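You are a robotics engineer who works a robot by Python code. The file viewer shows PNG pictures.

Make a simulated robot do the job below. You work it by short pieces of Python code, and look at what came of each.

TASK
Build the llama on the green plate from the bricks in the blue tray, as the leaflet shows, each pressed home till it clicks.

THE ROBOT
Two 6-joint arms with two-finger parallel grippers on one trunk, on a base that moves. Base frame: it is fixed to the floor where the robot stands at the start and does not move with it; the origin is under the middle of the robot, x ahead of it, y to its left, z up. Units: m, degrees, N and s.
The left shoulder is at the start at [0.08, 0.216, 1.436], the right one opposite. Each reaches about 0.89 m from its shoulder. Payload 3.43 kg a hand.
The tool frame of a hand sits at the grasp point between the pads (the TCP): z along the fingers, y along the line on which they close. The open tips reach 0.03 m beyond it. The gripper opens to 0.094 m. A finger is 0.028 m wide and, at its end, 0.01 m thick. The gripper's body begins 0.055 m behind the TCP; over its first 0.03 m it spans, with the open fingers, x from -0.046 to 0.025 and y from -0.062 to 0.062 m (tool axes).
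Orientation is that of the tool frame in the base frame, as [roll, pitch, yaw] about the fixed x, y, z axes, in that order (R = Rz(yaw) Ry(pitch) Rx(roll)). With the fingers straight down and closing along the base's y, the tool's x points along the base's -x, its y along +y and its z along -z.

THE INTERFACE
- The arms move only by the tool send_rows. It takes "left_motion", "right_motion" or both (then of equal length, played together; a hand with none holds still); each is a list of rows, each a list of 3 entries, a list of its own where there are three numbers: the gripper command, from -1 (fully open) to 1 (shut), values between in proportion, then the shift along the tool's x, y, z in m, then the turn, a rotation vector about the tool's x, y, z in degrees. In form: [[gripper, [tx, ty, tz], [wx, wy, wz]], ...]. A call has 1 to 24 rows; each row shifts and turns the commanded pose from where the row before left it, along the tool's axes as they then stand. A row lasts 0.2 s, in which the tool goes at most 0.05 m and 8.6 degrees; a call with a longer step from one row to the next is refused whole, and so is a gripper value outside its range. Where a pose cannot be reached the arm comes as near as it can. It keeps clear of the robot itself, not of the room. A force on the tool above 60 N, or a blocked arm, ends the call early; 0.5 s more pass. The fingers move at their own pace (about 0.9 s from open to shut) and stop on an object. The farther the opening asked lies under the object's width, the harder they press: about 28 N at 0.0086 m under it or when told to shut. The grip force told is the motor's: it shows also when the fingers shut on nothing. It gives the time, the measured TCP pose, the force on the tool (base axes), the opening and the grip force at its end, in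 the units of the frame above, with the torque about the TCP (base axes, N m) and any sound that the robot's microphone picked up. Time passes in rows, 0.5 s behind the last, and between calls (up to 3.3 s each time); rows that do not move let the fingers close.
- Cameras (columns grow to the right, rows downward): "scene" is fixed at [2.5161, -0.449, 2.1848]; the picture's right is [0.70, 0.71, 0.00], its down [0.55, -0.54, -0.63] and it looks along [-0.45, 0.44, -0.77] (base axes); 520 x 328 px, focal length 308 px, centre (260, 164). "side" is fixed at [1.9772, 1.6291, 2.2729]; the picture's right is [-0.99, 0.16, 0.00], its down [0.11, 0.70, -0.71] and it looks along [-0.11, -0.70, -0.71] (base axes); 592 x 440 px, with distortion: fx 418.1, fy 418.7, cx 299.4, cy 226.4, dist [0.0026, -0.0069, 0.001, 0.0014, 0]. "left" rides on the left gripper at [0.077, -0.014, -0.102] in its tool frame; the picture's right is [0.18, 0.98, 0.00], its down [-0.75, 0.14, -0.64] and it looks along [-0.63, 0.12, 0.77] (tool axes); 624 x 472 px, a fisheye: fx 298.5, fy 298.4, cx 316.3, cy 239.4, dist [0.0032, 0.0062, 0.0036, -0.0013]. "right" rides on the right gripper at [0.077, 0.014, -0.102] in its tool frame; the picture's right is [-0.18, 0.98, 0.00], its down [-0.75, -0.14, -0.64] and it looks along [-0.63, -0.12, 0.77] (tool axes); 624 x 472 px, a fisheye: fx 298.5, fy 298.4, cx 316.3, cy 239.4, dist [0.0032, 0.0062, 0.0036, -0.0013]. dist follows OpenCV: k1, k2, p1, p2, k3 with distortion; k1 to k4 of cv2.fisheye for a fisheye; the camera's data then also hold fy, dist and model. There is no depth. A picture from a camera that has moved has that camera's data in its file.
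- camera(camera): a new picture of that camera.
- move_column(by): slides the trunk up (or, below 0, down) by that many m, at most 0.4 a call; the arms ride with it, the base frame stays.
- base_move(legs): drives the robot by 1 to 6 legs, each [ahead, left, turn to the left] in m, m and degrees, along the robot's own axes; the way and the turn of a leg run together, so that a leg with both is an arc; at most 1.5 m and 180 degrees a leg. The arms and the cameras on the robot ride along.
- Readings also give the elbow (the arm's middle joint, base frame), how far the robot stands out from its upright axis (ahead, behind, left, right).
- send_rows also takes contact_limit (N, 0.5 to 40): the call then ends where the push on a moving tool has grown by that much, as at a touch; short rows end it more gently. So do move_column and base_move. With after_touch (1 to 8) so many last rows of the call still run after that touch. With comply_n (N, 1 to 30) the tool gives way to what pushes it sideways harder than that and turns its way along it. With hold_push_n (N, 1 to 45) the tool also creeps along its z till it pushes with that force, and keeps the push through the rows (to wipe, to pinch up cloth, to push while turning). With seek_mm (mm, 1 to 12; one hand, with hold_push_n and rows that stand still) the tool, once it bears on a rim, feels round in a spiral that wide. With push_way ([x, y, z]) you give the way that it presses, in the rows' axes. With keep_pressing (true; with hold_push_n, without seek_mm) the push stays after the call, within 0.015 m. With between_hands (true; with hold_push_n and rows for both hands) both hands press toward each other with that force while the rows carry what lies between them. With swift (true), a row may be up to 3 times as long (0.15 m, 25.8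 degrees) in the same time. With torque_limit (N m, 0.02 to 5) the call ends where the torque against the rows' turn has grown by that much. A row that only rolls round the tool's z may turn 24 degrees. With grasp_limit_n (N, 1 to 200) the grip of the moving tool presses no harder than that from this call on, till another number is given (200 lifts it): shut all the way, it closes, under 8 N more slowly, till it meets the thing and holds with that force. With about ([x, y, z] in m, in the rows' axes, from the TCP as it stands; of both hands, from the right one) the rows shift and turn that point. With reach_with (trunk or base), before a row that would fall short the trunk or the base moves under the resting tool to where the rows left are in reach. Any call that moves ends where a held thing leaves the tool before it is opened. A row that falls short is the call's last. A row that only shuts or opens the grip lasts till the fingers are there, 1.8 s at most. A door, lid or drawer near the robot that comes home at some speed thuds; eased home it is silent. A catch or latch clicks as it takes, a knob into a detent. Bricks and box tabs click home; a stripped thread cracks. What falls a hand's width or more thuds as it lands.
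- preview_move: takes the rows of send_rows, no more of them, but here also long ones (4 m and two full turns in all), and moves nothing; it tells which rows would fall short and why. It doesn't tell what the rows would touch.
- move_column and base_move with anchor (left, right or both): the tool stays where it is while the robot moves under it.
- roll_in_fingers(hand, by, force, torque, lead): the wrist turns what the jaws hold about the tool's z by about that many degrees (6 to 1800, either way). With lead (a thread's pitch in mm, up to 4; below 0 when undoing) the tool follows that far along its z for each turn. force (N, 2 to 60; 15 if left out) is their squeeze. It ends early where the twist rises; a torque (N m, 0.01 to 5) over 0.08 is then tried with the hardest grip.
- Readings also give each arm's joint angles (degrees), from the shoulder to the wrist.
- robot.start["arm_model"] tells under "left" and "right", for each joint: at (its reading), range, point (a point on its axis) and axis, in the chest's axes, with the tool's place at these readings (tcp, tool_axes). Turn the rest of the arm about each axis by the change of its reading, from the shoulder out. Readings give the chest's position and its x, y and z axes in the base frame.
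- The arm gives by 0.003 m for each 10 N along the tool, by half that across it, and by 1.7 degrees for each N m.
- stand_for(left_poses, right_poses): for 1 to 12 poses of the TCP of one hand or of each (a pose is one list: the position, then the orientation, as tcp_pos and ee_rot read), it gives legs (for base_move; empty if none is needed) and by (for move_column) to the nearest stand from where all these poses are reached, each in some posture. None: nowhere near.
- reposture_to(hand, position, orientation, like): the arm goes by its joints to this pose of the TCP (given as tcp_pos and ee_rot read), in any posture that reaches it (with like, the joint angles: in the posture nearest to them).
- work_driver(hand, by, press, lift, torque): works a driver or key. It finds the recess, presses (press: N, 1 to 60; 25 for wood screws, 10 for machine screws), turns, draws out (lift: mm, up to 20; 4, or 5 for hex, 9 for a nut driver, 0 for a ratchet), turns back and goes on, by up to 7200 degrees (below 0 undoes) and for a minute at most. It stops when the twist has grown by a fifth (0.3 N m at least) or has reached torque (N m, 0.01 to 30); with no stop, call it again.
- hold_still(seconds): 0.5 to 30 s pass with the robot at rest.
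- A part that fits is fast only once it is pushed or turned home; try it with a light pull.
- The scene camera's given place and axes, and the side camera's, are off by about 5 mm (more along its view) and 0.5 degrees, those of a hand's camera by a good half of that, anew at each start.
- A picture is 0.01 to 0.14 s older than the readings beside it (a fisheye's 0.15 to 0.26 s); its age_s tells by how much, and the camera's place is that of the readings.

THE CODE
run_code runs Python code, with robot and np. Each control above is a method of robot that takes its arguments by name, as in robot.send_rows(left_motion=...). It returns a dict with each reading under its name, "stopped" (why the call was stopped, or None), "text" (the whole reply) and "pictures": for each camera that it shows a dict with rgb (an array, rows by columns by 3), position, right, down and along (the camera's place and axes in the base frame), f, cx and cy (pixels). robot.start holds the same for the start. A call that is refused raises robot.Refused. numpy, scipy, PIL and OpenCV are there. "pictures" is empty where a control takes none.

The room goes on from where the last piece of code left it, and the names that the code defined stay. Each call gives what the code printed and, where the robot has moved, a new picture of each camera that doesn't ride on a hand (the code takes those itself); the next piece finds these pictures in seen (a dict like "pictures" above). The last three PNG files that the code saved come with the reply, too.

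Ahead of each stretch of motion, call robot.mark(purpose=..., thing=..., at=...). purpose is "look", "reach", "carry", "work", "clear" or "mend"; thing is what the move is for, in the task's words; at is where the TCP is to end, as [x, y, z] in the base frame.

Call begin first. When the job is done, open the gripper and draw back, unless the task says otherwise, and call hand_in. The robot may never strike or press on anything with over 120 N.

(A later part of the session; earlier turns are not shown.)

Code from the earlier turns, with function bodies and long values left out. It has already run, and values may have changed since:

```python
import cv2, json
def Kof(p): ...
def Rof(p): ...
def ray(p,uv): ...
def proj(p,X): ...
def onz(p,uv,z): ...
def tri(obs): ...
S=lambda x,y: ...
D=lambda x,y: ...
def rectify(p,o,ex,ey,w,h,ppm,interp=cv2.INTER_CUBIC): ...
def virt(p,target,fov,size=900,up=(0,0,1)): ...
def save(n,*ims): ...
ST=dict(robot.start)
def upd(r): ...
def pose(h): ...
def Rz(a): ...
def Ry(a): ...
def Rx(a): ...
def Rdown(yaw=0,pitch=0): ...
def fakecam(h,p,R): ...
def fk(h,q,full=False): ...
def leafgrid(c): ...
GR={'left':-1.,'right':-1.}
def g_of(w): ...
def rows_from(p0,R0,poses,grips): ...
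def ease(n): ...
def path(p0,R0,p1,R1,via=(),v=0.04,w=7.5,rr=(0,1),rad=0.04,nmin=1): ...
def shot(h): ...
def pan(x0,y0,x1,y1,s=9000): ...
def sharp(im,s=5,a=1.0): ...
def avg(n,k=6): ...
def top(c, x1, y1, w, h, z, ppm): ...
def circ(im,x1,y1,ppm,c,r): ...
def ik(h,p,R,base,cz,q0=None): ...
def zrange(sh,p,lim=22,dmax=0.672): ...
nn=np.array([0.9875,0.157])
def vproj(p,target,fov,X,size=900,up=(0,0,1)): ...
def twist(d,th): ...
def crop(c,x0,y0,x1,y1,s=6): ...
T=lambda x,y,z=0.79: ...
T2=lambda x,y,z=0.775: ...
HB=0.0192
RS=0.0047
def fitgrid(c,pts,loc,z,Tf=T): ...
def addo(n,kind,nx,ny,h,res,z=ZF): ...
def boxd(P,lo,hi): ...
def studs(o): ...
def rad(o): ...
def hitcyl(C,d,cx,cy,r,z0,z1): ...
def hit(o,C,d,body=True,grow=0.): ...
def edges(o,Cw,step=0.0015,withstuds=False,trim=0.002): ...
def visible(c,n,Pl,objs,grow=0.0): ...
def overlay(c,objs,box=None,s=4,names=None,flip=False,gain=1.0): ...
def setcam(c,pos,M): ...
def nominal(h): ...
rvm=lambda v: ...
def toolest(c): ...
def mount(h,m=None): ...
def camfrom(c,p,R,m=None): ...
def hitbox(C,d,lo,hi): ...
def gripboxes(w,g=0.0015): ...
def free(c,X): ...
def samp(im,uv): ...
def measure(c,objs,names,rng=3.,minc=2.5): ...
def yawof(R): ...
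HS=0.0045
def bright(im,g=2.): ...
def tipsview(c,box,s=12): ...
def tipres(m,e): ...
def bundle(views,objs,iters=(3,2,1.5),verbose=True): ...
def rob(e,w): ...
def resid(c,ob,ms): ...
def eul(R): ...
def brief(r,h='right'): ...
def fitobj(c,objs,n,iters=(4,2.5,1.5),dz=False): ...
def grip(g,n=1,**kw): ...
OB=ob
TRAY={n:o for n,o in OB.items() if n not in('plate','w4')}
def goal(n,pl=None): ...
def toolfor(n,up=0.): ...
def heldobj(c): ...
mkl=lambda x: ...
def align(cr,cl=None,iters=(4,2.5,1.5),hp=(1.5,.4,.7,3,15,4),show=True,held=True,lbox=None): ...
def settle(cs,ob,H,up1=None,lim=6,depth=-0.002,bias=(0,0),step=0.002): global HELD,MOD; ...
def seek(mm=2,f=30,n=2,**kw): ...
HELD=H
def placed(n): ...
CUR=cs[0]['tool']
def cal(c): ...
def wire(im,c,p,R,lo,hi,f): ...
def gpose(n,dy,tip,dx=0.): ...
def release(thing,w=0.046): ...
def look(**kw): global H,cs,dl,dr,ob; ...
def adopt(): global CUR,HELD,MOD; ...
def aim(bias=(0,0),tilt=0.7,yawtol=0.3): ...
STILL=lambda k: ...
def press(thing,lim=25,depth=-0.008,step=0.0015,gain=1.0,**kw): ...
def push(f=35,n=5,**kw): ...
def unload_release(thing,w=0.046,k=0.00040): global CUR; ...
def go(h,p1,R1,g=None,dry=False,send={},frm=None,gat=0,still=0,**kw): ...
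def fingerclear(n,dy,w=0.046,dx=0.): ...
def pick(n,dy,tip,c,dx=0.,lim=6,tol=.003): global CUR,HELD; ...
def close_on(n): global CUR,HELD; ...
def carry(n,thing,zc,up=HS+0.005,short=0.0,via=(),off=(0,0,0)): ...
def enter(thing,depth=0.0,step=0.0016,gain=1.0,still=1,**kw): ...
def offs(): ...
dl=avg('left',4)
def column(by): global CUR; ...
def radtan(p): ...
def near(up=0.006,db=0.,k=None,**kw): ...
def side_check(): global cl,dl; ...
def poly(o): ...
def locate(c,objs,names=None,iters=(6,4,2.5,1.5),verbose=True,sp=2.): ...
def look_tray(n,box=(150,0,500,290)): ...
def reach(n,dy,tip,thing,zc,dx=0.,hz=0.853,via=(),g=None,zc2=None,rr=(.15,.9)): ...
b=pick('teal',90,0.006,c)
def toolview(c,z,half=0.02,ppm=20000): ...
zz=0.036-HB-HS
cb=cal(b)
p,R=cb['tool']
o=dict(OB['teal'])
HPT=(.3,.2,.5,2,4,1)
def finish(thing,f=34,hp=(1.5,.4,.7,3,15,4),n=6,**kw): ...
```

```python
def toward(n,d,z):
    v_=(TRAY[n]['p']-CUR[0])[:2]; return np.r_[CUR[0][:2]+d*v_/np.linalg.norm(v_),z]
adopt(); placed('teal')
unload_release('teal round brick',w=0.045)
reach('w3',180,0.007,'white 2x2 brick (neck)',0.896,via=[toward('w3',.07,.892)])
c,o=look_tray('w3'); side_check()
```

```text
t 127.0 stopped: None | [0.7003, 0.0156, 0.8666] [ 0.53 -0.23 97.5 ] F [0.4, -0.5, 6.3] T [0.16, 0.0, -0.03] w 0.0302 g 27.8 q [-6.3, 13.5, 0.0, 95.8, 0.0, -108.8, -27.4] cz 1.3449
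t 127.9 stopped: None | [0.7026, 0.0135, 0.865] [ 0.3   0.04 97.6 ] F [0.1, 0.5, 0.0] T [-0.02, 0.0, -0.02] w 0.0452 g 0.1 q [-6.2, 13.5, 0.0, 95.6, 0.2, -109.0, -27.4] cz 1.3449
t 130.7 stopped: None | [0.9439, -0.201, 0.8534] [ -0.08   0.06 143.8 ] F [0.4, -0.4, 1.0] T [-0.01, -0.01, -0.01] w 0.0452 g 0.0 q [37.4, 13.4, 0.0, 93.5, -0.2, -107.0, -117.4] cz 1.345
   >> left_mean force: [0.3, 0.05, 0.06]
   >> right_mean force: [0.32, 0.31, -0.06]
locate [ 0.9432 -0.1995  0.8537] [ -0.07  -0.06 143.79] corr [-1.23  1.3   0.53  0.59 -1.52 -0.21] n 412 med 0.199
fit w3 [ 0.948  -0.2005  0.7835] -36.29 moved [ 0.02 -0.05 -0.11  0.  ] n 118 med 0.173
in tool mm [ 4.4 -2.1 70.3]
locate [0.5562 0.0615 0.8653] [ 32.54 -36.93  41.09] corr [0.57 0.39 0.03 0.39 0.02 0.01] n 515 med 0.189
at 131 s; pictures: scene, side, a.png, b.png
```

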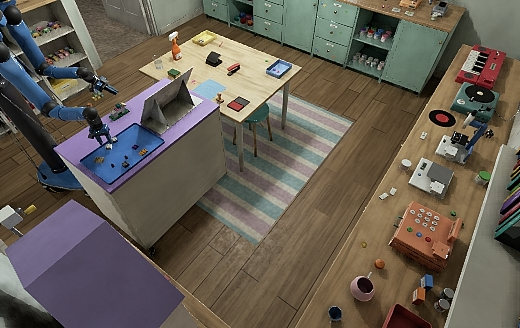

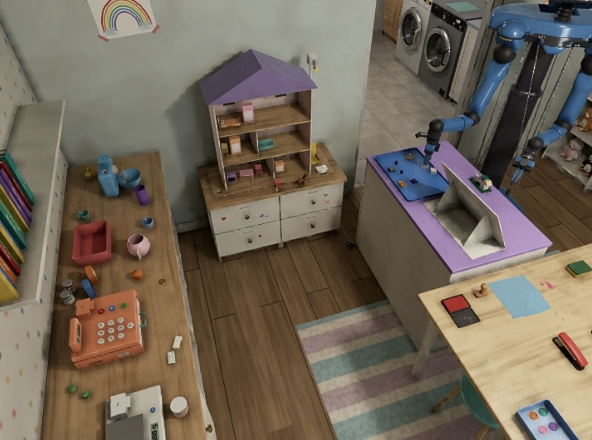

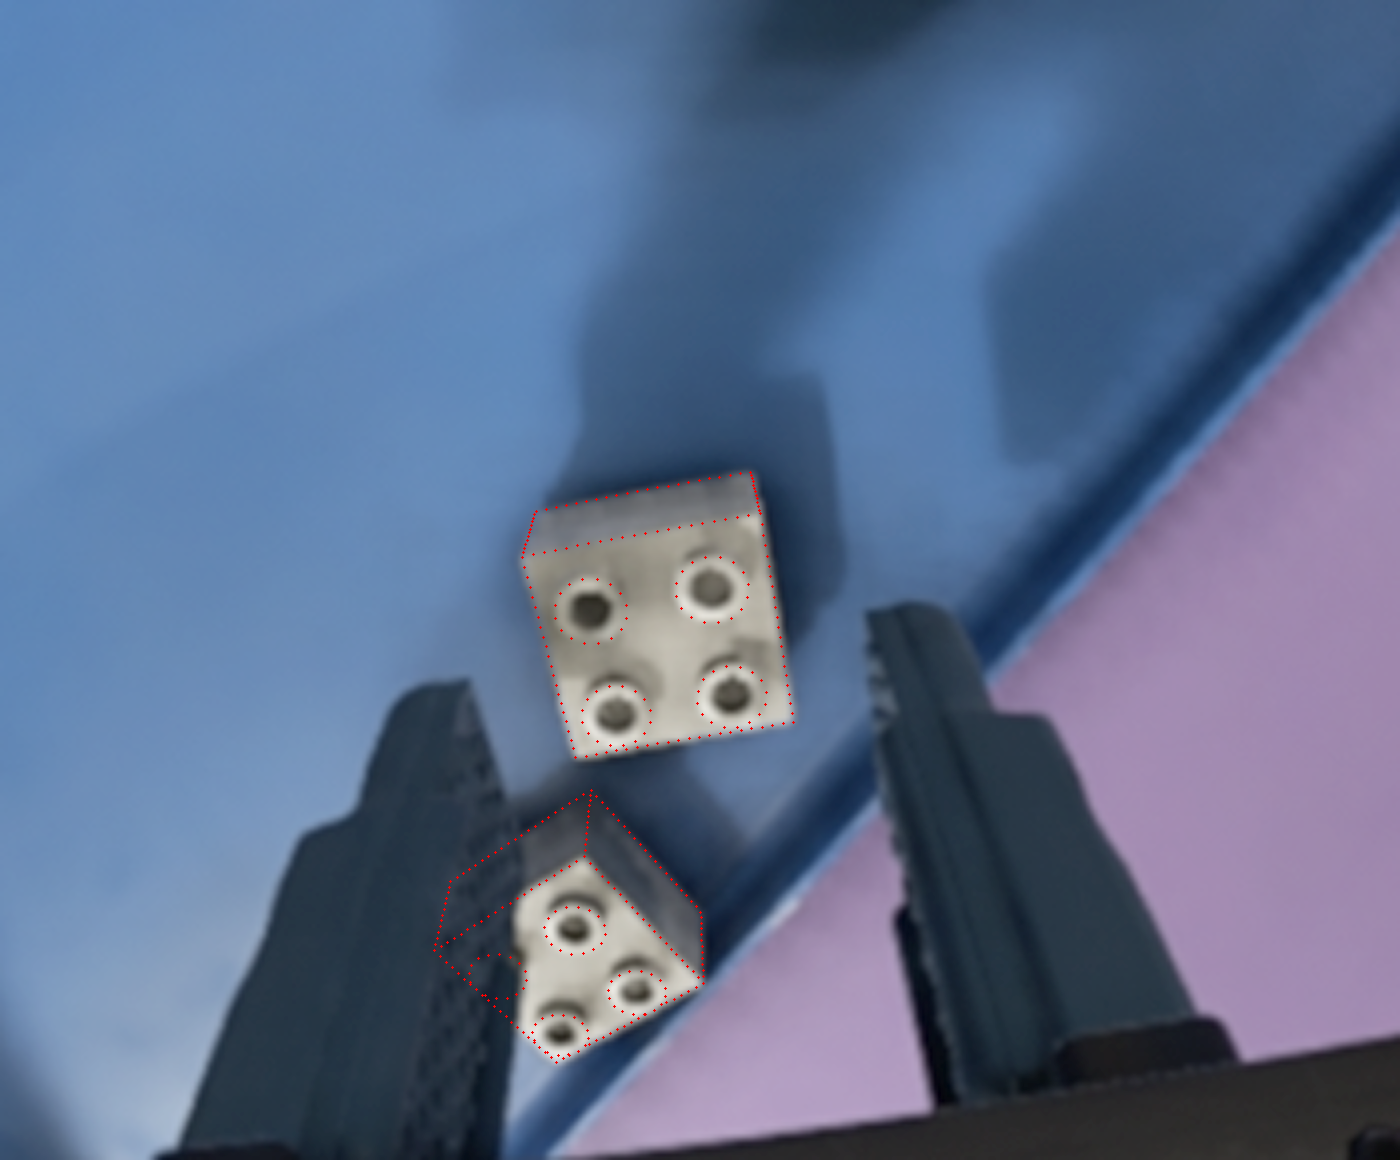

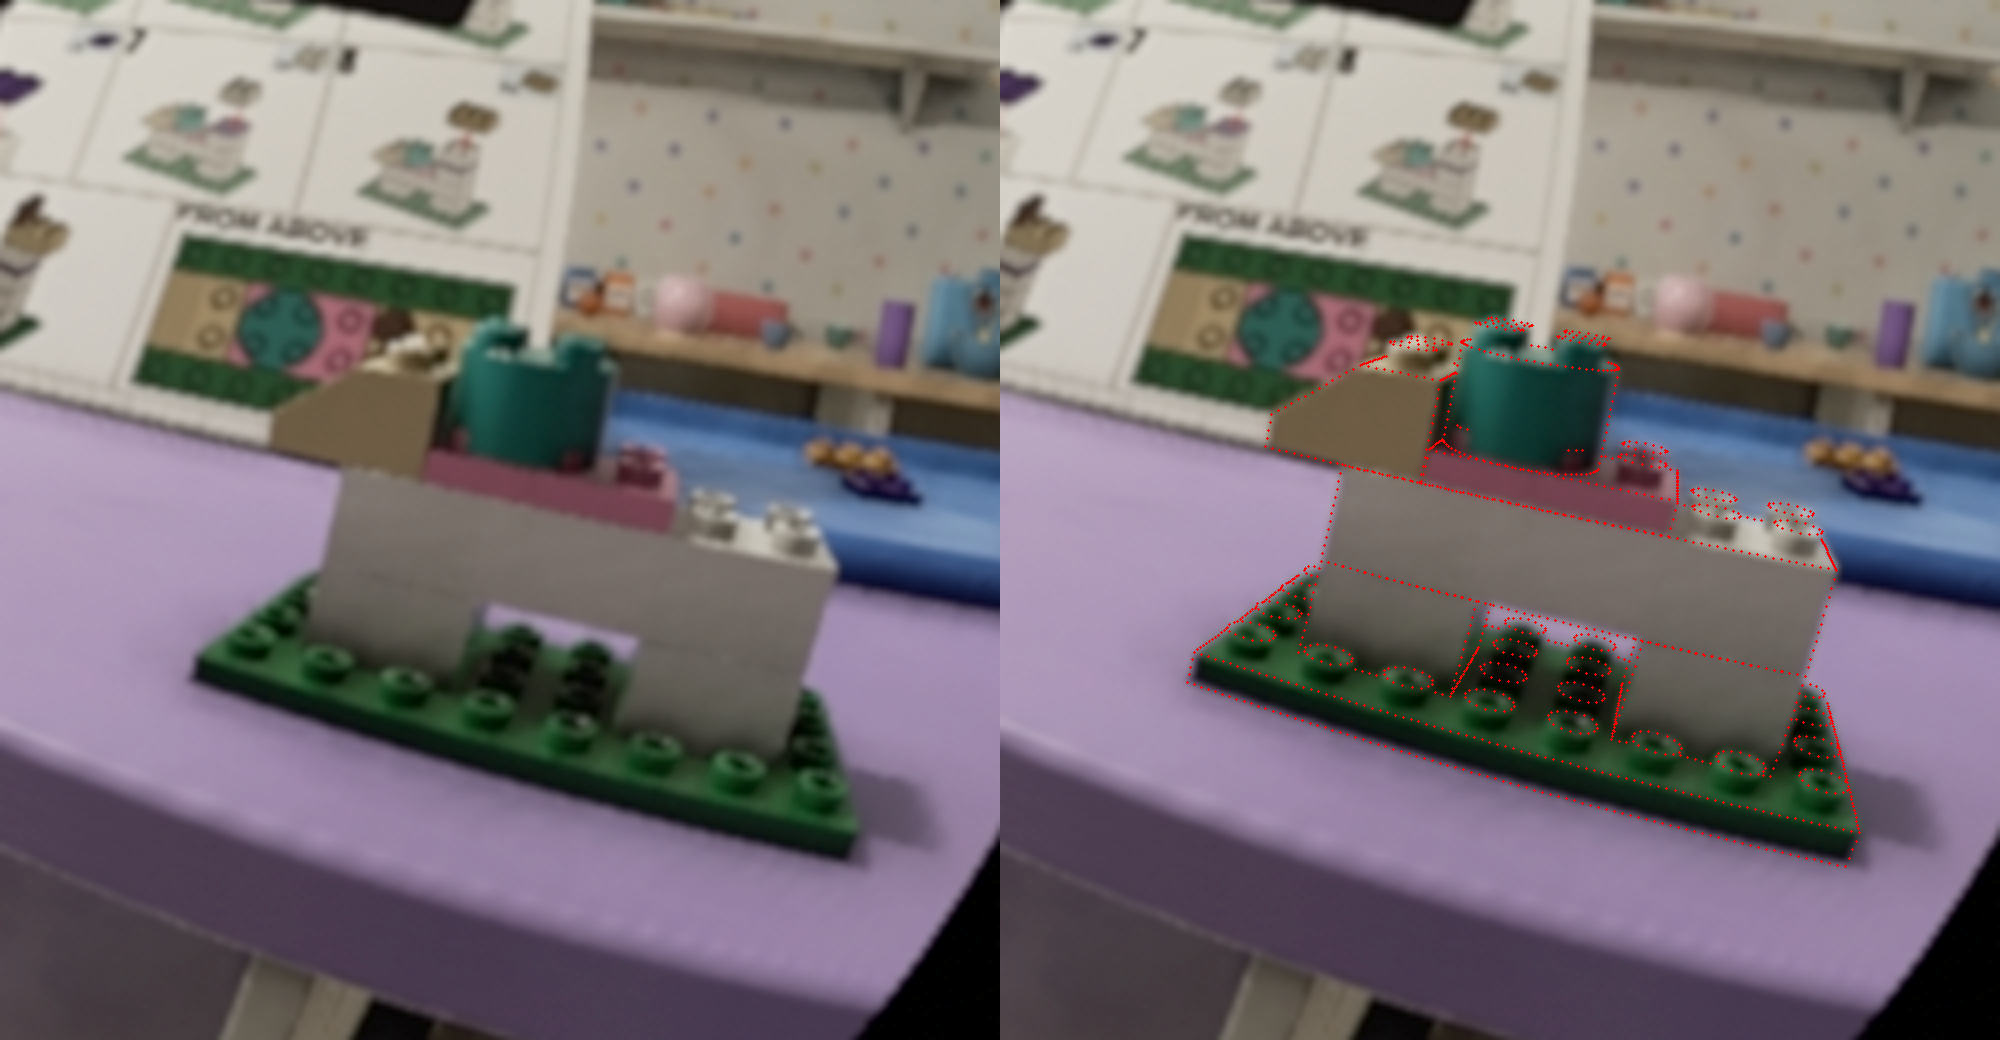

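```python
print('rim n',onz(c,np.array([(560,1150),(1390,245)])/4+[150,0],0.799)[:,:2]@nn)
b=pick('w3',180,0.007,c)
carry('w3','white 2x2 brick (neck)',0.882,up=0.013,off=(0.003,0,0))
look()
```

```text
rim n [0.8607 0.86  ]
t 132.5 stopped: None | [0.9499, -0.2016, 0.8224] [ -0.2  -0.1 143.8] F [0.9, -0.7, -0.4] T [0.02, 0.0, -0.03] w 0.0452 g 0.0 q [37.8, 13.8, 0.0, 87.4, -0.2, -101.2, -117.8] cz 1.345
locate [ 0.9501 -0.2005  0.8242] [ -0.12  -0.15 143.74] corr [-0.24  0.56  1.53  0.69 -0.92 -0.37] n 344 med 0.195
fit w3 [ 0.948  -0.2005  0.7835] -36.3 moved [ 0.02 -0.01 -0.01 -0.  ] n 111 med 0.172
in tool mm [-1.8  1.2 40.7]
t 133.7 stopped: None | [0.9503, -0.2014, 0.8222] [ -0.14  -0.02 143.8 ] F [0.7, 0.7, 0.3] T [0.01, 0.01, 0.01] w 0.0306 g 27.9 q [37.8, 13.9, 0.0, 87.2, -0.2, -101.2, -117.8] cz 1.345
   >> left_mean force: [0.27, -0.21, 0.07]
   >> right_mean force: [0.14, -0.22, -0.11]
locate [ 0.9506 -0.2001  0.822 ] [ -0.1   -0.03 143.73] corr [-0.14  0.69 -0.41  0.77 -0.03 -0.4 ] n 225 med 0.223
held [-0.0019  0.      0.0386]
t 136.5 stopped: None | [0.7083, -0.0385, 0.8766] [ 0.21 -0.07 97.1 ] F [-0.3, -0.5, -0.5] T [0.03, -0.01, 0.02] w 0.0306 g 27.5 q [-2.6, 7.0, 0.0, 106.3, 0.1, -113.0, -30.7] cz 1.345
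   >> left_mean force: [0.08, -0.03, -0.02]
   >> right_mean force: [-0.33, 0.16, -0.12]
tool [ 0.06 -0.03  0.27 -0.23 -0.23 -0.09] left [-0.03  0.08 -0.04  0.8  -0.11  0.14] 
held [ 0.11 -0.17 -0.14 -0.23 -3.07 -0.13] plate [-0.8  -0.21  4.66]
{'plate': (68, 0.12), 'w1': (47, 0.17), 'body': (47, 0.23), 'pink': (7, 0.16), 'teal': (26, 0.3), 'w3': (53, 0.07)}
{'plate': (203, 0.17), 'w4': (31, 0.29), 'w1': (11, 0.19), 'body': (126, 0.19), 'pink': (77, 0.11), 'slope': (56, 0.46), 'teal': (42, 0.25), 'w3': (21, 1.41)}
offset in plate frame mm [ 3.89  1.65 13.14] rot deg [ 0.13  0.39 -0.31]
at 137 s; pictures: scene, side, a.png
```

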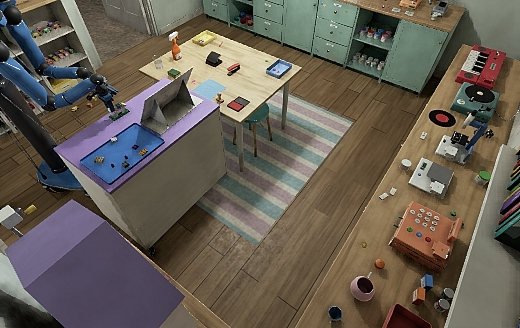

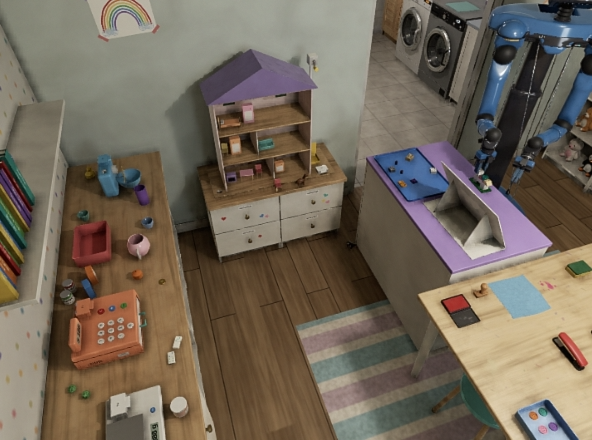

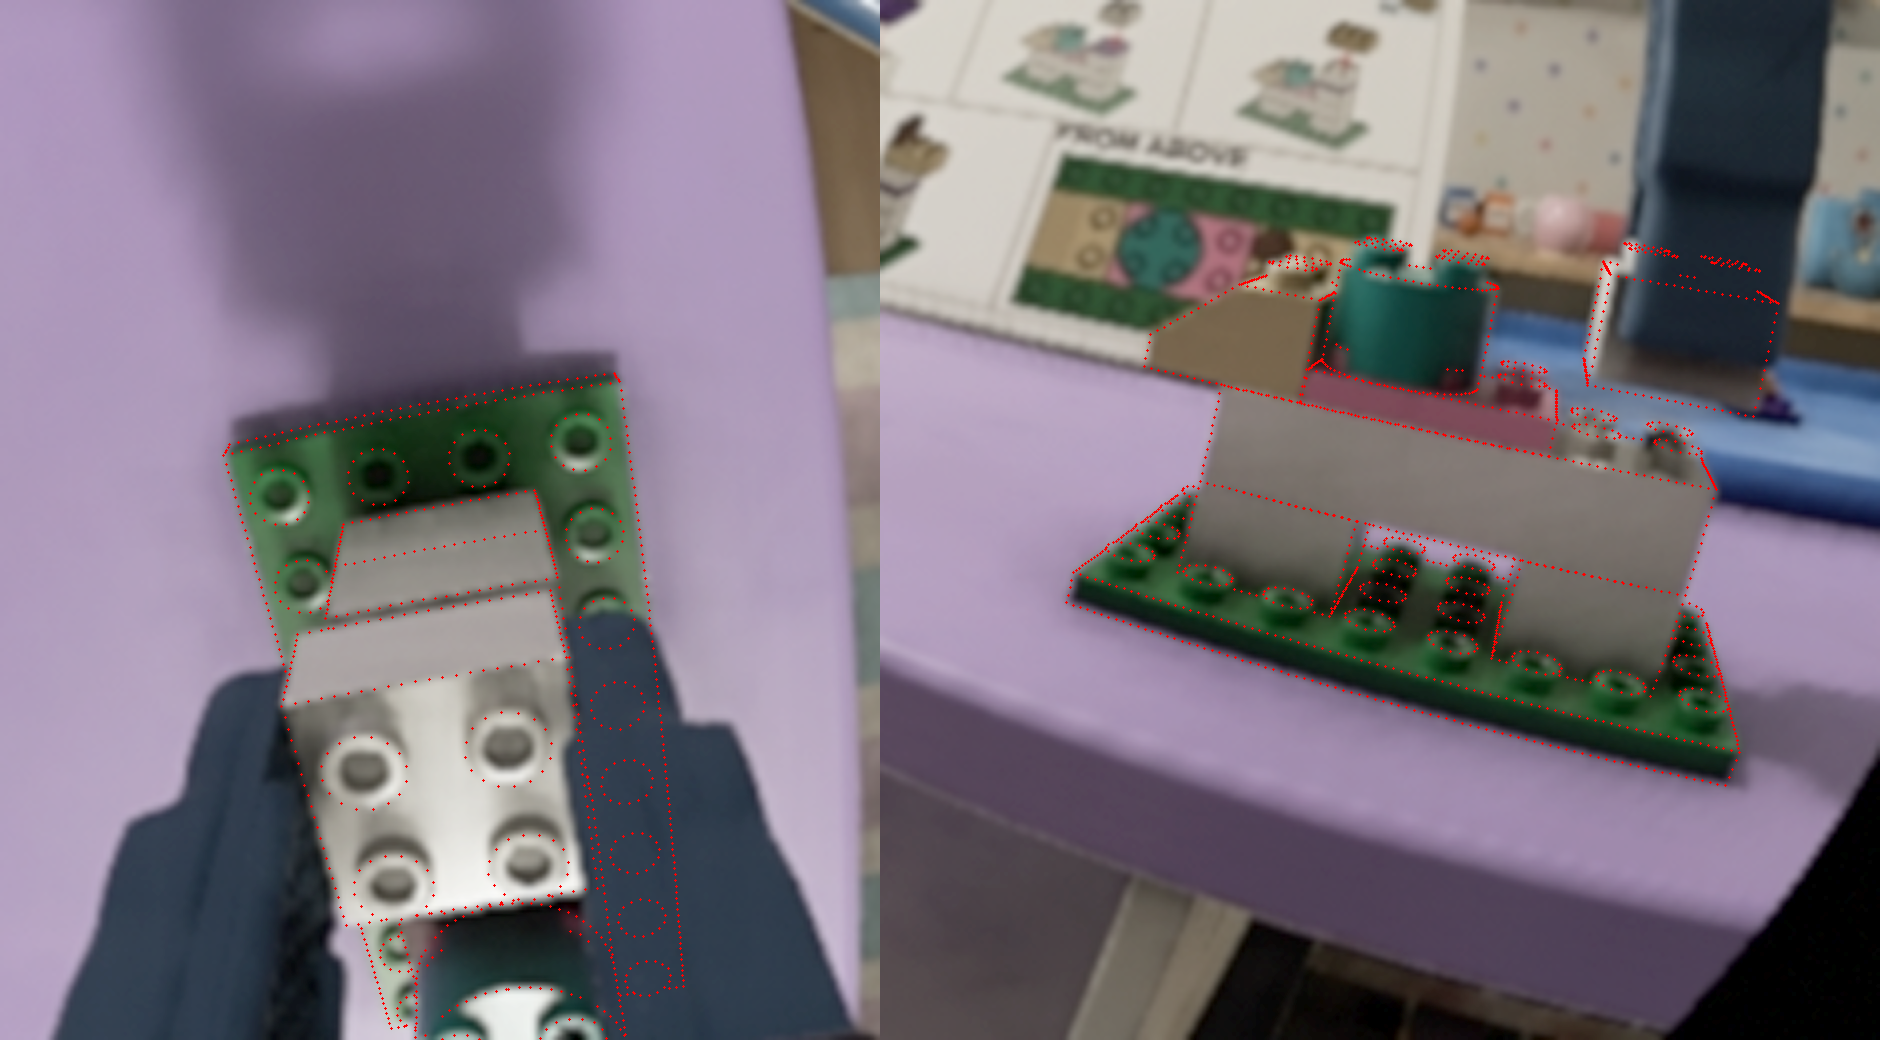

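```python
near(0.0056,bias=(0.0014,0.0003),tilt=1.0,yawtol=.6); look()
for i in range(2):
    if np.hypot(*offs()[:2])<0.9: break
    near(0.005,tilt=1.0,yawtol=.6); look()
if np.hypot(*offs()[:2])<0.9 and offs()[2]<6.3: r=finish('white 2x2 brick (neck)',gain=0.9)
```

```text
need rad,tan mm 1.44 2.44
t 137.8 stopped: None | [0.7073, -0.0351, 0.8694] [ 0.21 -0.07 97.1 ] F [-0.1, -0.3, -0.3] T [0.0, -0.03, 0.0] w 0.0306 g 28.3 q [-2.9, 6.9, 0.0, 105.0, 0.0, -111.7, -30.4] cz 1.345
   >> left_mean force: [-0.04, -0.31, -0.03]
   >> right_mean force: [-0.32, -0.19, 0.04]
tool [-0.18 -0.1   0.66 -0.48  0.02  0.2 ] left [ 0.31  0.19 -0.02  1.04 -0.17 -0.09] 
held [ 0.06 -0.01 -0.06  0.05  1.84 -0.37] plate [ 0.49  0.14 -2.32]
{'plate': (64, 0.19), 'w1': (47, 0.16), 'body': (47, 0.25), 'pink': (8, 0.37), 'teal': (29, 0.35), 'w3': (53, 0.1)}
{'plate': (204, 0.19), 'w4': (27, 0.42), 'w1': (11, 0.19), 'body': (120, 0.16), 'pink': (78, 0.18), 'slope': (57, 0.54), 'teal': (42, 0.31), 'w3': (21, 0.65)}
offset in plate frame mm [0.71 0.32 5.75] rot deg [ 0.13  0.21 -0.19]
t 139.0 stopped: None | [0.7063, -0.0355, 0.8666] [ 0.21 -0.07 97.1 ] F [1.1, 1.3, 8.1] T [-0.01, -0.1, 0.01] w 0.0306 g 27.9 q [-3.1, 6.8, 0.0, 104.7, 0.0, -111.2, -30.3] cz 1.3453
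tool [-0.36  0.53  0.24 -0.34 -0.22  0.16] left [ 0.67 -1.03  0.2   0.99 -0.3  -0.63] 
held [-0.12 -0.    0.11  0.06 -2.75 -0.34] plate [ 0.58 -0.46 -0.96]
{'plate': (61, 0.13), 'w1': (56, 0.27), 'body': (56, 0.29), 'pink': (10, 0.4), 'teal': (29, 0.4), 'w3': (53, 0.2)}
{'plate': (204, 0.16), 'w4': (28, 0.37), 'w1': (19, 0.39), 'body': (121, 0.16), 'pink': (78, 0.21), 'slope': (57, 0.43), 'teal': (43, 0.33), 'w3': (24, 1.23)}
offset in plate frame mm [ 0.14 -0.95  3.31] rot deg [ 0.2   0.36 -0.07]
at 139 s; pictures: scene, side, a.png
```

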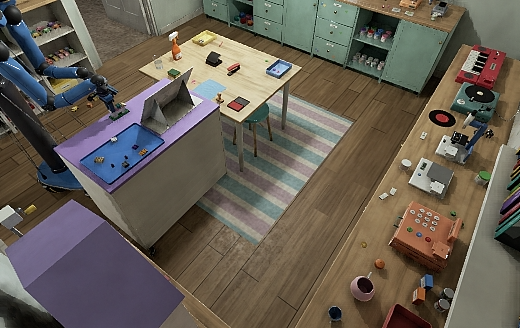

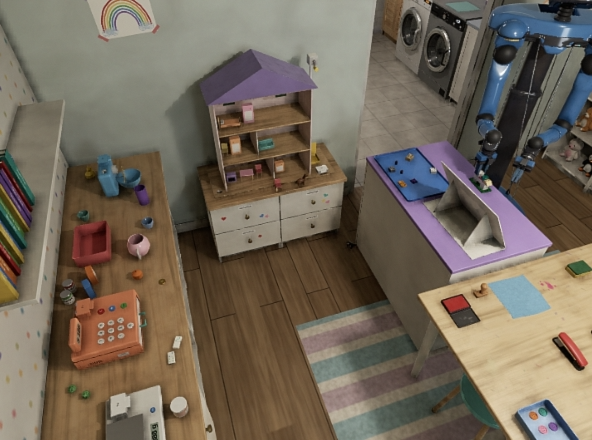

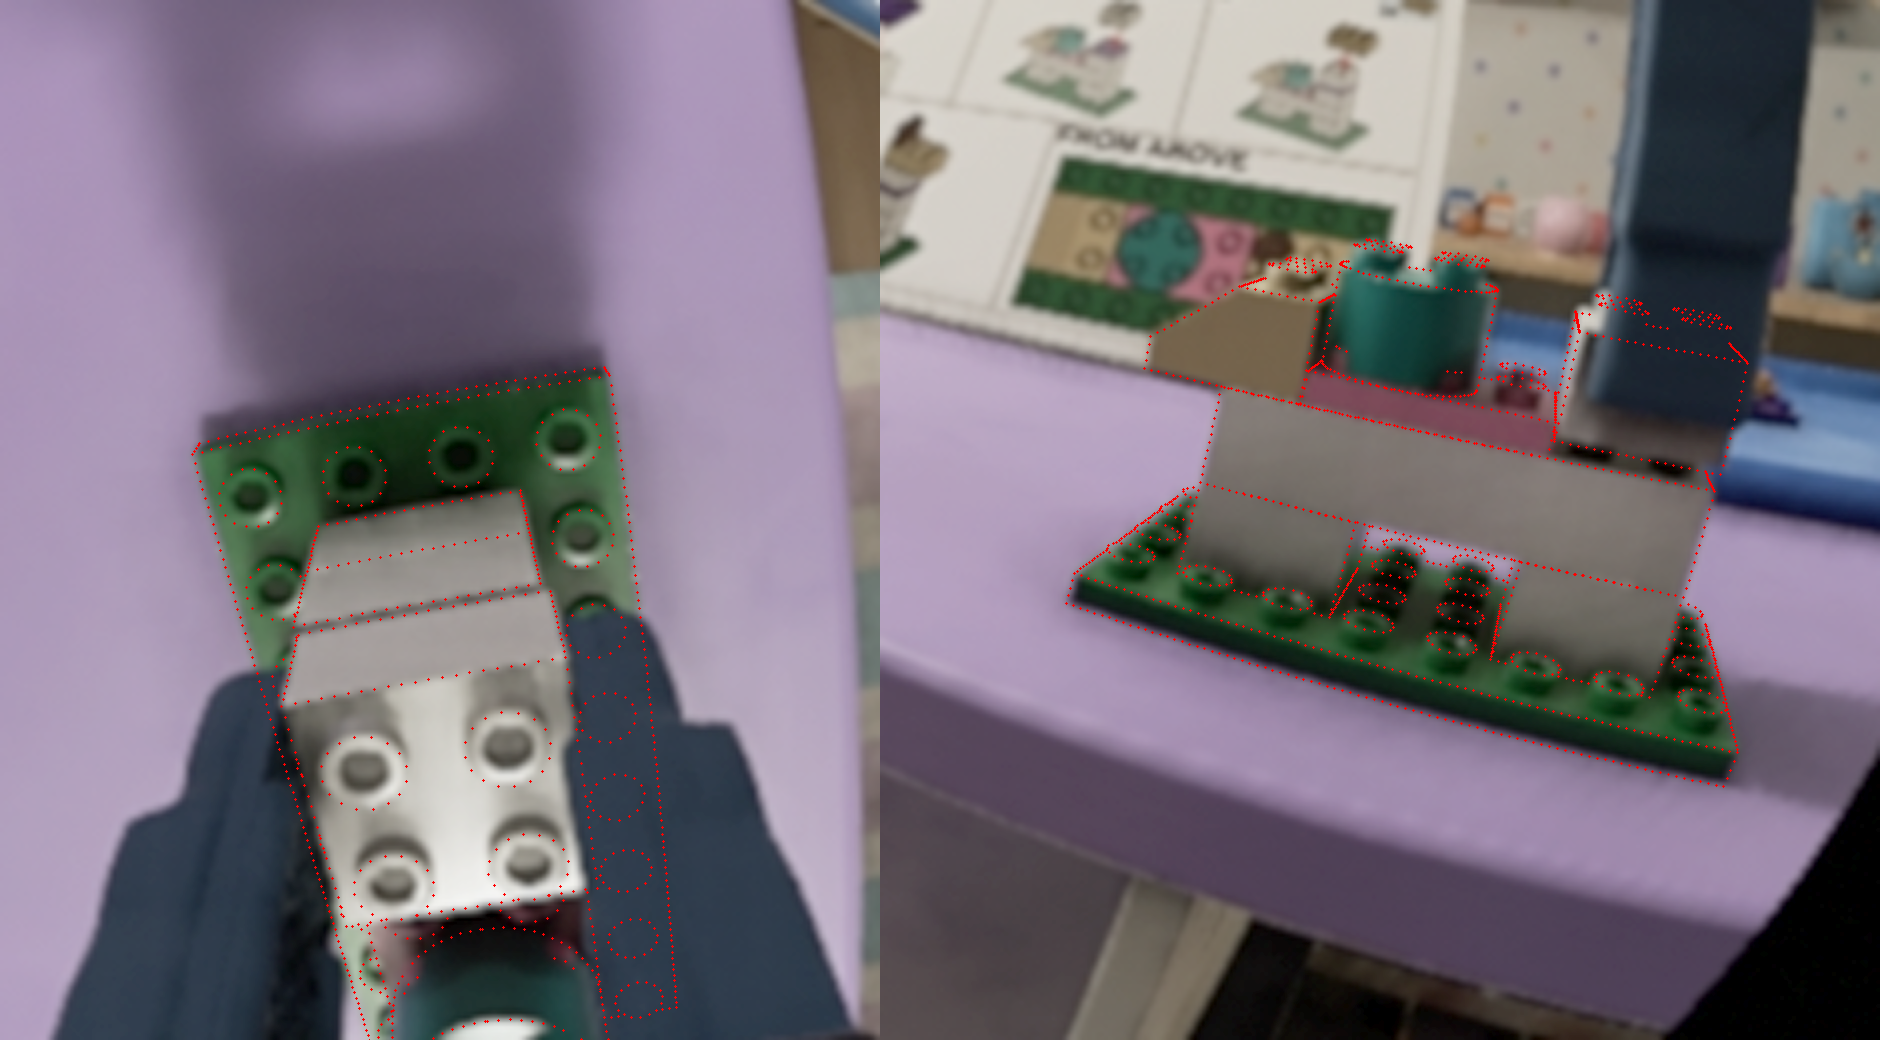

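```python
def nudge(gain=1.1):
    pe,Re=aim(tilt=9,yawtol=9); p,R=CUR; d=(pe-p)*[1,1,0]*gain; F=ST['right_wrist_force'][2]; up=np.array([0,0,max(0,F-1)*0.0004])
    rows=rows_from(p,R,[(p+up+d*.5,R),(p+up+d,R),(p+d+up*.5,R),(p+d,R)],[GR['right']]*4)+STILL(1)
    r=upd(robot.send_rows(right_motion=rows)); brief(r); return r
nudge(); look()
if np.hypot(*offs()[:2])<0.7: adopt(); r=push(34,6); look(hp=(1,.3,1.5,3,15,2))
```

```text
t 140.1 stopped: None | [0.7062, -0.0349, 0.8669] [ 0.19  0.12 97.  ] F [-0.7, -1.1, 7.8] T [0.07, 0.05, 0.01] w 0.0306 g 27.9 q [-2.9, 6.9, 0.0, 104.5, 0.2, -111.3, -30.4] cz 1.3456
tool [-0.37  0.13  0.25  0.26 -0.24  0.2 ] left [ 0.83 -0.34  0.29  0.88 -0.31 -0.24] 
held [-0.13 -0.01  0.12 -0.08 -2.45  0.02] plate [-0.73  0.74 -1.34]
{'plate': (64, 0.13), 'w1': (48, 0.08), 'body': (28, 0.24), 'pink': (9, 0.23), 'teal': (29, 0.16), 'w3': (53, 0.24)}
{'plate': (205, 0.21), 'w4': (34, 0.41), 'w1': (18, 0.23), 'body': (123, 0.15), 'pink': (79, 0.22), 'slope': (55, 0.32), 'teal': (43, 0.47), 'w3': (20, 1.19)}
offset in plate frame mm [ 1.03 -0.32  3.26] rot deg [-0.02  0.59 -0.1 ]
at 140 s; pictures: scene, side, a.png
```

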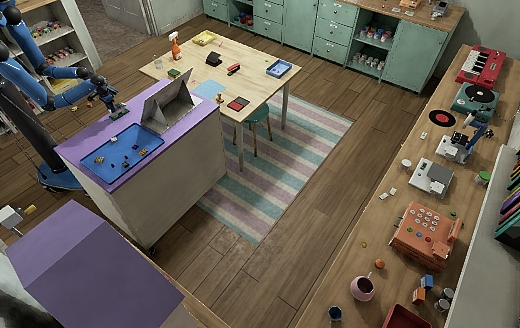

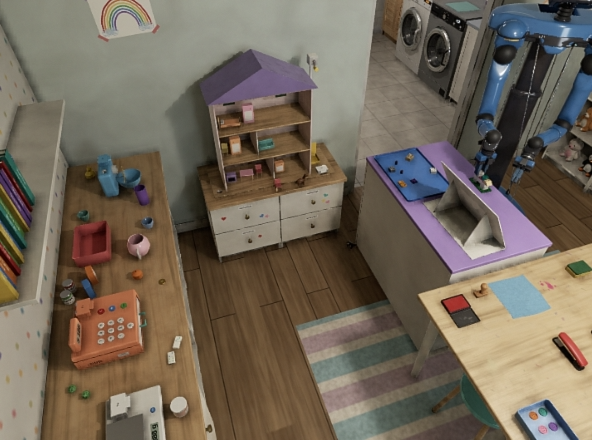

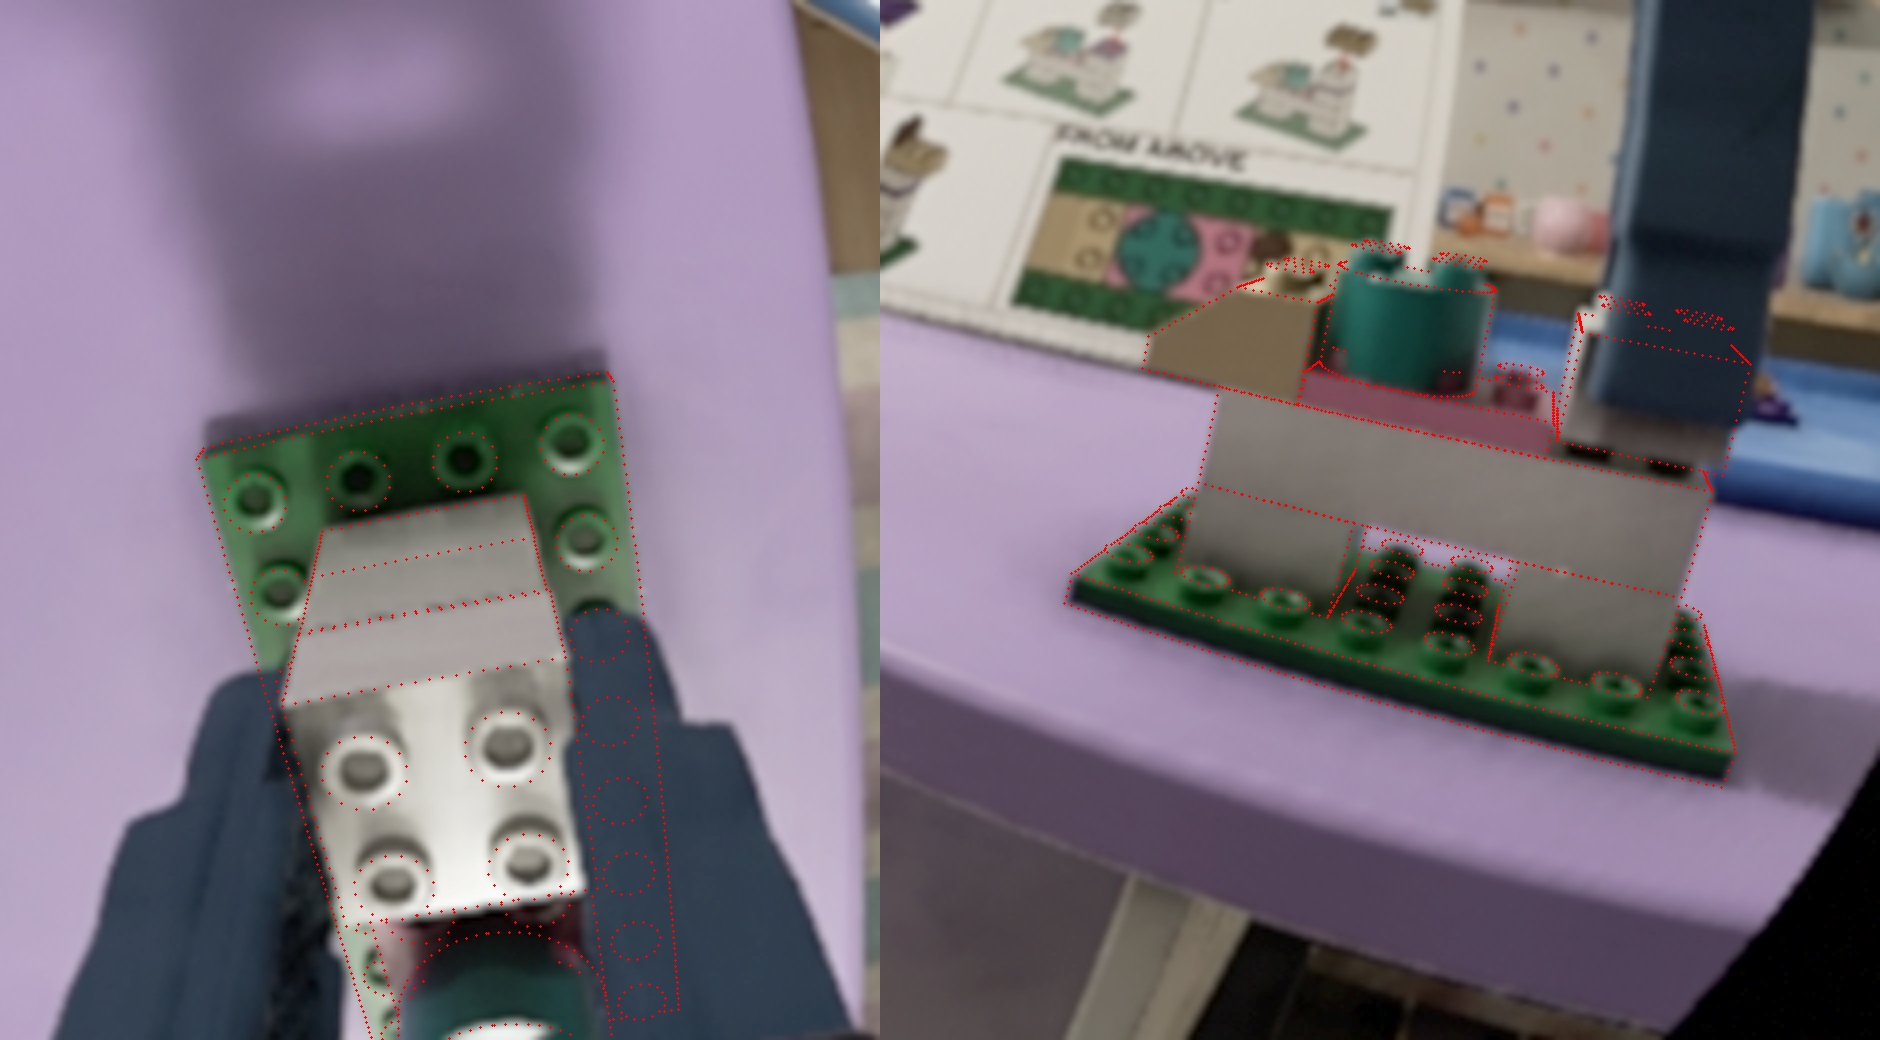

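```python
nudge(1.2); look()
if np.hypot(*offs()[:2])<0.7: adopt(); r=push(34,6); look(hp=(1,.3,1.5,3,15,2))
```

```text
t 141.2 stopped: None | [0.7079, -0.033, 0.8644] [-0.01  0.1  97.1 ] F [0.1, -1.3, 4.9] T [-0.06, 0.0, -0.01] w 0.0306 g 27.5 q [-3.0, 7.2, 0.0, 104.0, 0.1, -111.2, -30.3] cz 1.3456
tool [-0.65  0.16  1.43 -0.41 -0.1   0.15] left [ 1.26 -0.36  0.32  0.76 -0.42 -0.02] 
held [ 0.19  0.01 -0.2  -0.03  3.39 -0.21] plate [0.54 0.36 0.7 ]
{'plate': (60, 0.18), 'w1': (48, 0.15), 'body': (48, 0.25), 'pink': (8, 0.27), 'teal': (28, 0.24), 'w3': (53, 0.12)}
{'plate': (205, 0.18), 'w4': (31, 0.54), 'w1': (18, 0.39), 'body': (118, 0.15), 'pink': (64, 0.14), 'slope': (55, 0.51), 'teal': (42, 0.44), 'w3': (26, 1.17)}
offset in plate frame mm [-0.39  0.16  2.54] rot deg [-0.06  0.15 -0.03]
t 142.7 stopped: None | [0.707, -0.0332, 0.8595] [ 0.55 -0.33 97.3 ] F [1.8, -2.5, 32.1] T [-0.16, 0.0, 0.05] w 0.0306 g 27.4 q [-3.0, 7.0, 0.0, 102.9, 0.0, -109.6, -30.3] cz 1.3447
   >> left_mean force: [0.12, 0.05, 0.04]
   >> right_mean force: [0.94, -3.06, 23.49]
   >> heard: click
tool [-0.09 -0.19  0.83  0.05 -0.22  0.03] left [ 0.23  0.39 -0.15  0.84  0.26  0.26] 
held [-0.04 -0.14 -2.05 -0.91  2.72  0.4 ] plate [-0.41 -0.03 -0.1 ]
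{'plate': (62, 0.13), 'w1': (48, 0.12), 'body': (42, 0.79), 'pink': (11, 0.4), 'teal': (13, 0.31), 'w3': (48, 0.31)}
{'plate': (204, 0.14), 'w4': (31, 0.37), 'w1': (14, 0.16), 'body': (119, 0.22), 'pink': (65, 0.14), 'slope': (55, 0.38), 'teal': (43, 0.44), 'w3': (25, 1.05)}
offset in plate frame mm [-0.57  0.25 -1.01] rot deg [0.33 0.44 0.1 ]
at 143 s; pictures: scene, side, a.png
```

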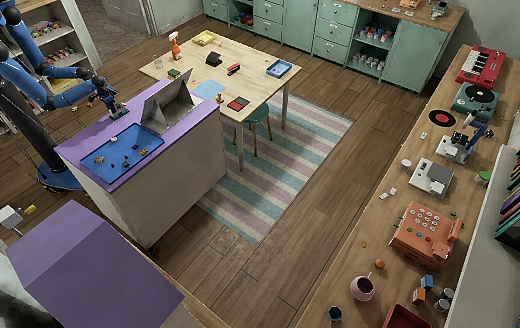

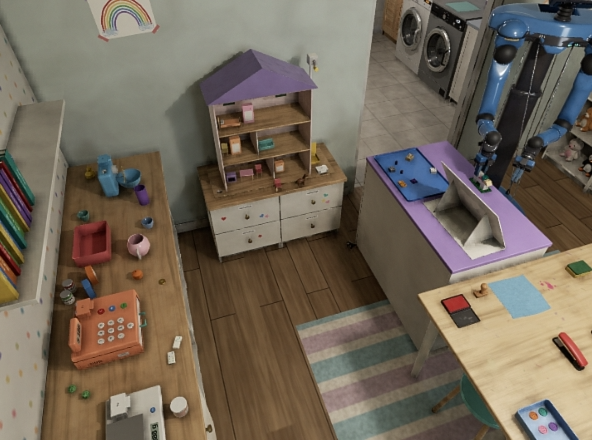

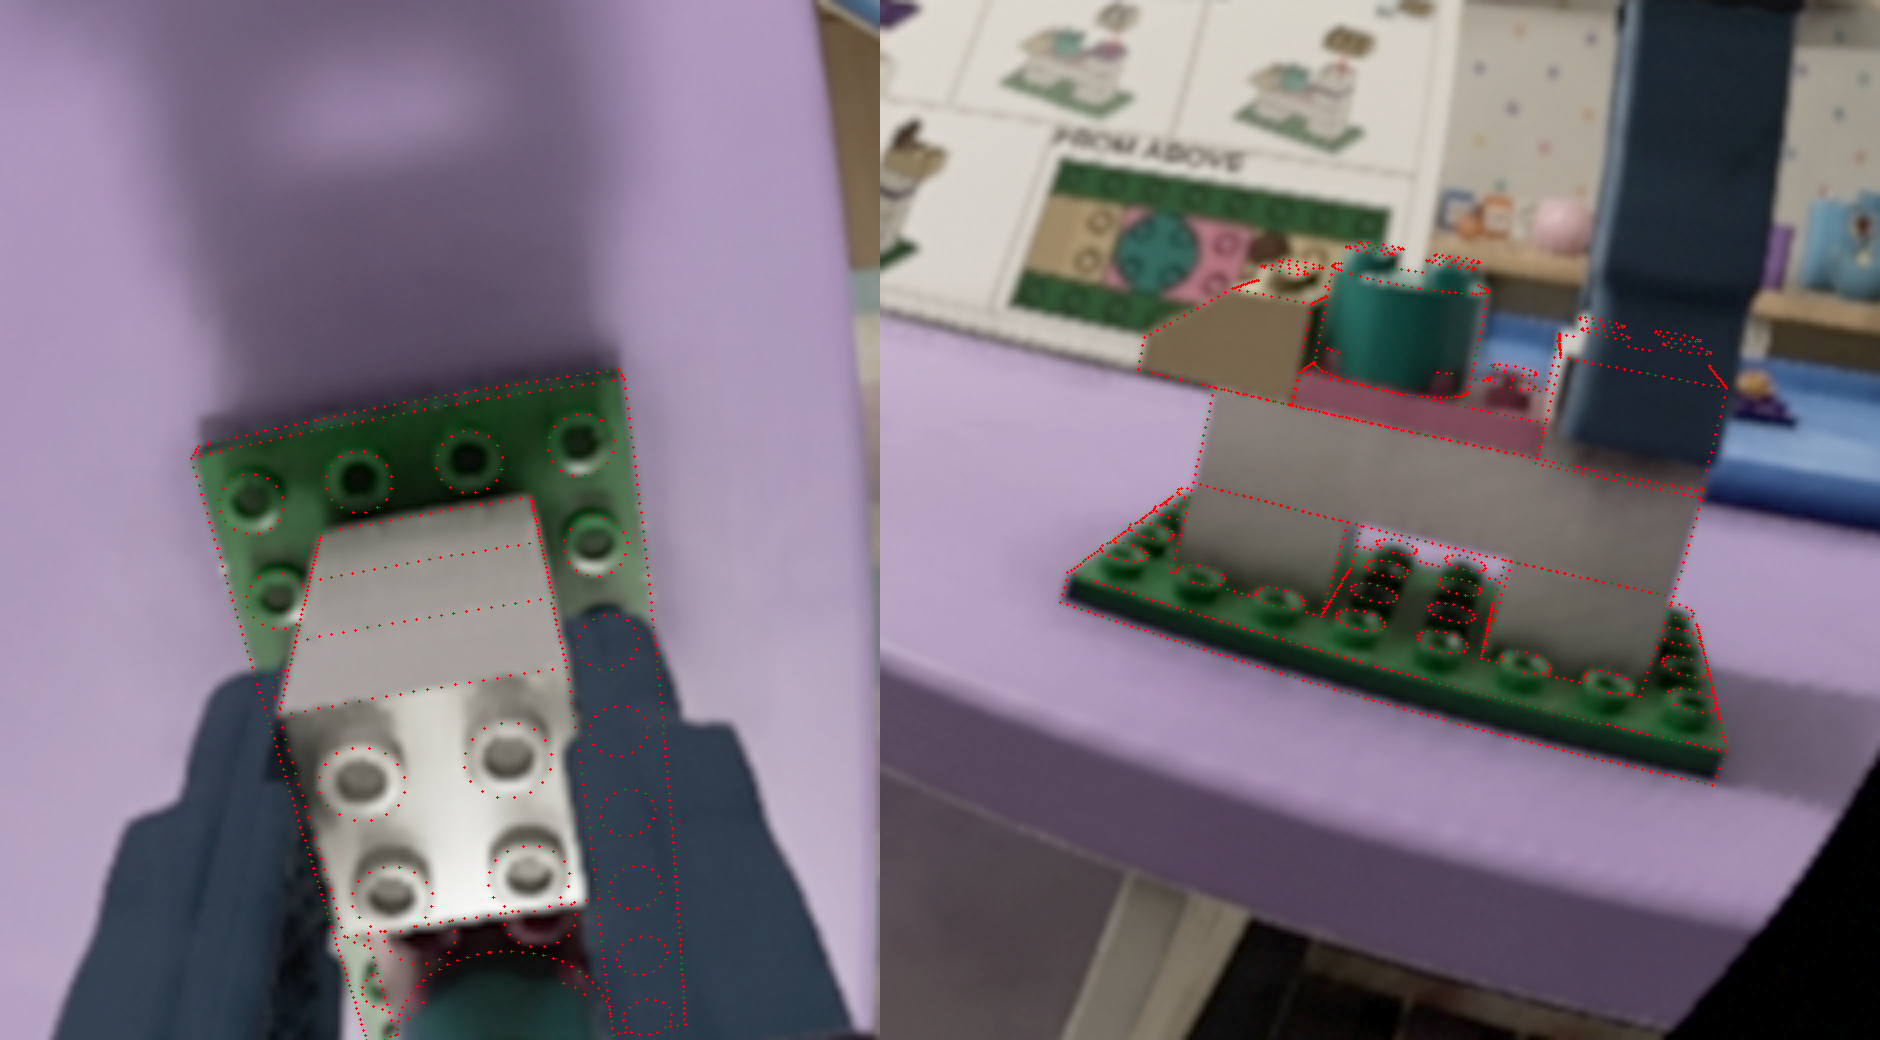

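```python
adopt(); placed('w3')
unload_release('white 2x2 brick (neck)',w=0.046)
reach('purple',90,0.001,'purple 2x2 plate',0.887,via=[toward('purple',.06,.890)],hz=0.842,zc2=0.858)
c,o=look_tray('purple'); side_check()
```

```text
t 143.6 stopped: None | [0.7061, -0.0337, 0.8594] [ 0.31 -0.06 97.  ] F [0.4, 0.2, 3.2] T [0.09, -0.1, -0.03] w 0.0306 g 27.8 q [-3.3, 6.8, 0.0, 103.6, 0.0, -110.1, -29.9] cz 1.3451
t 144.3 stopped: None | [0.7059, -0.0342, 0.8595] [ 0.31 -0.06 97.  ] F [1.0, -0.4, 1.7] T [0.01, 0.0, -0.05] w 0.0456 g 0.2 q [-3.3, 6.7, 0.0, 103.6, 0.0, -110.1, -30.0] cz 1.3453
t 147.3 stopped: None | [1.0604, -0.0806, 0.8416] [ -0.44   0.07 107.3 ] F [-0.4, -0.5, -0.1] T [0.0, 0.01, -0.01] w 0.0456 g 0.1 q [32.1, 45.4, 0.0, 38.5, -0.3, -84.3, -75.4] cz 1.3454
   >> left_mean force: [-0.42, -0.33, 0.19]
   >> right_mean force: [0.29, -0.03, -0.46]
locate [ 1.0586 -0.0817  0.8406] [ -0.48   0.11 107.09] corr [-1.33 -0.25 -0.01  0.79 -0.4  -2.36] n 245 med 0.176
fit purple [ 1.0572 -0.0838  0.7835] 17.48 moved [-0.04 -0.08  0.25 -0.  ] n 78 med 0.204
in tool mm [ 1.2  1.7 57.2]
locate [0.5579 0.0637 0.8649] [ 32.5  -36.93  41.23] corr [ 2.62  2.06 -0.13 -0.16 -0.12  0.71] n 528 med 0.222
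at 147 s; pictures: scene, side, a.png, b.png
```

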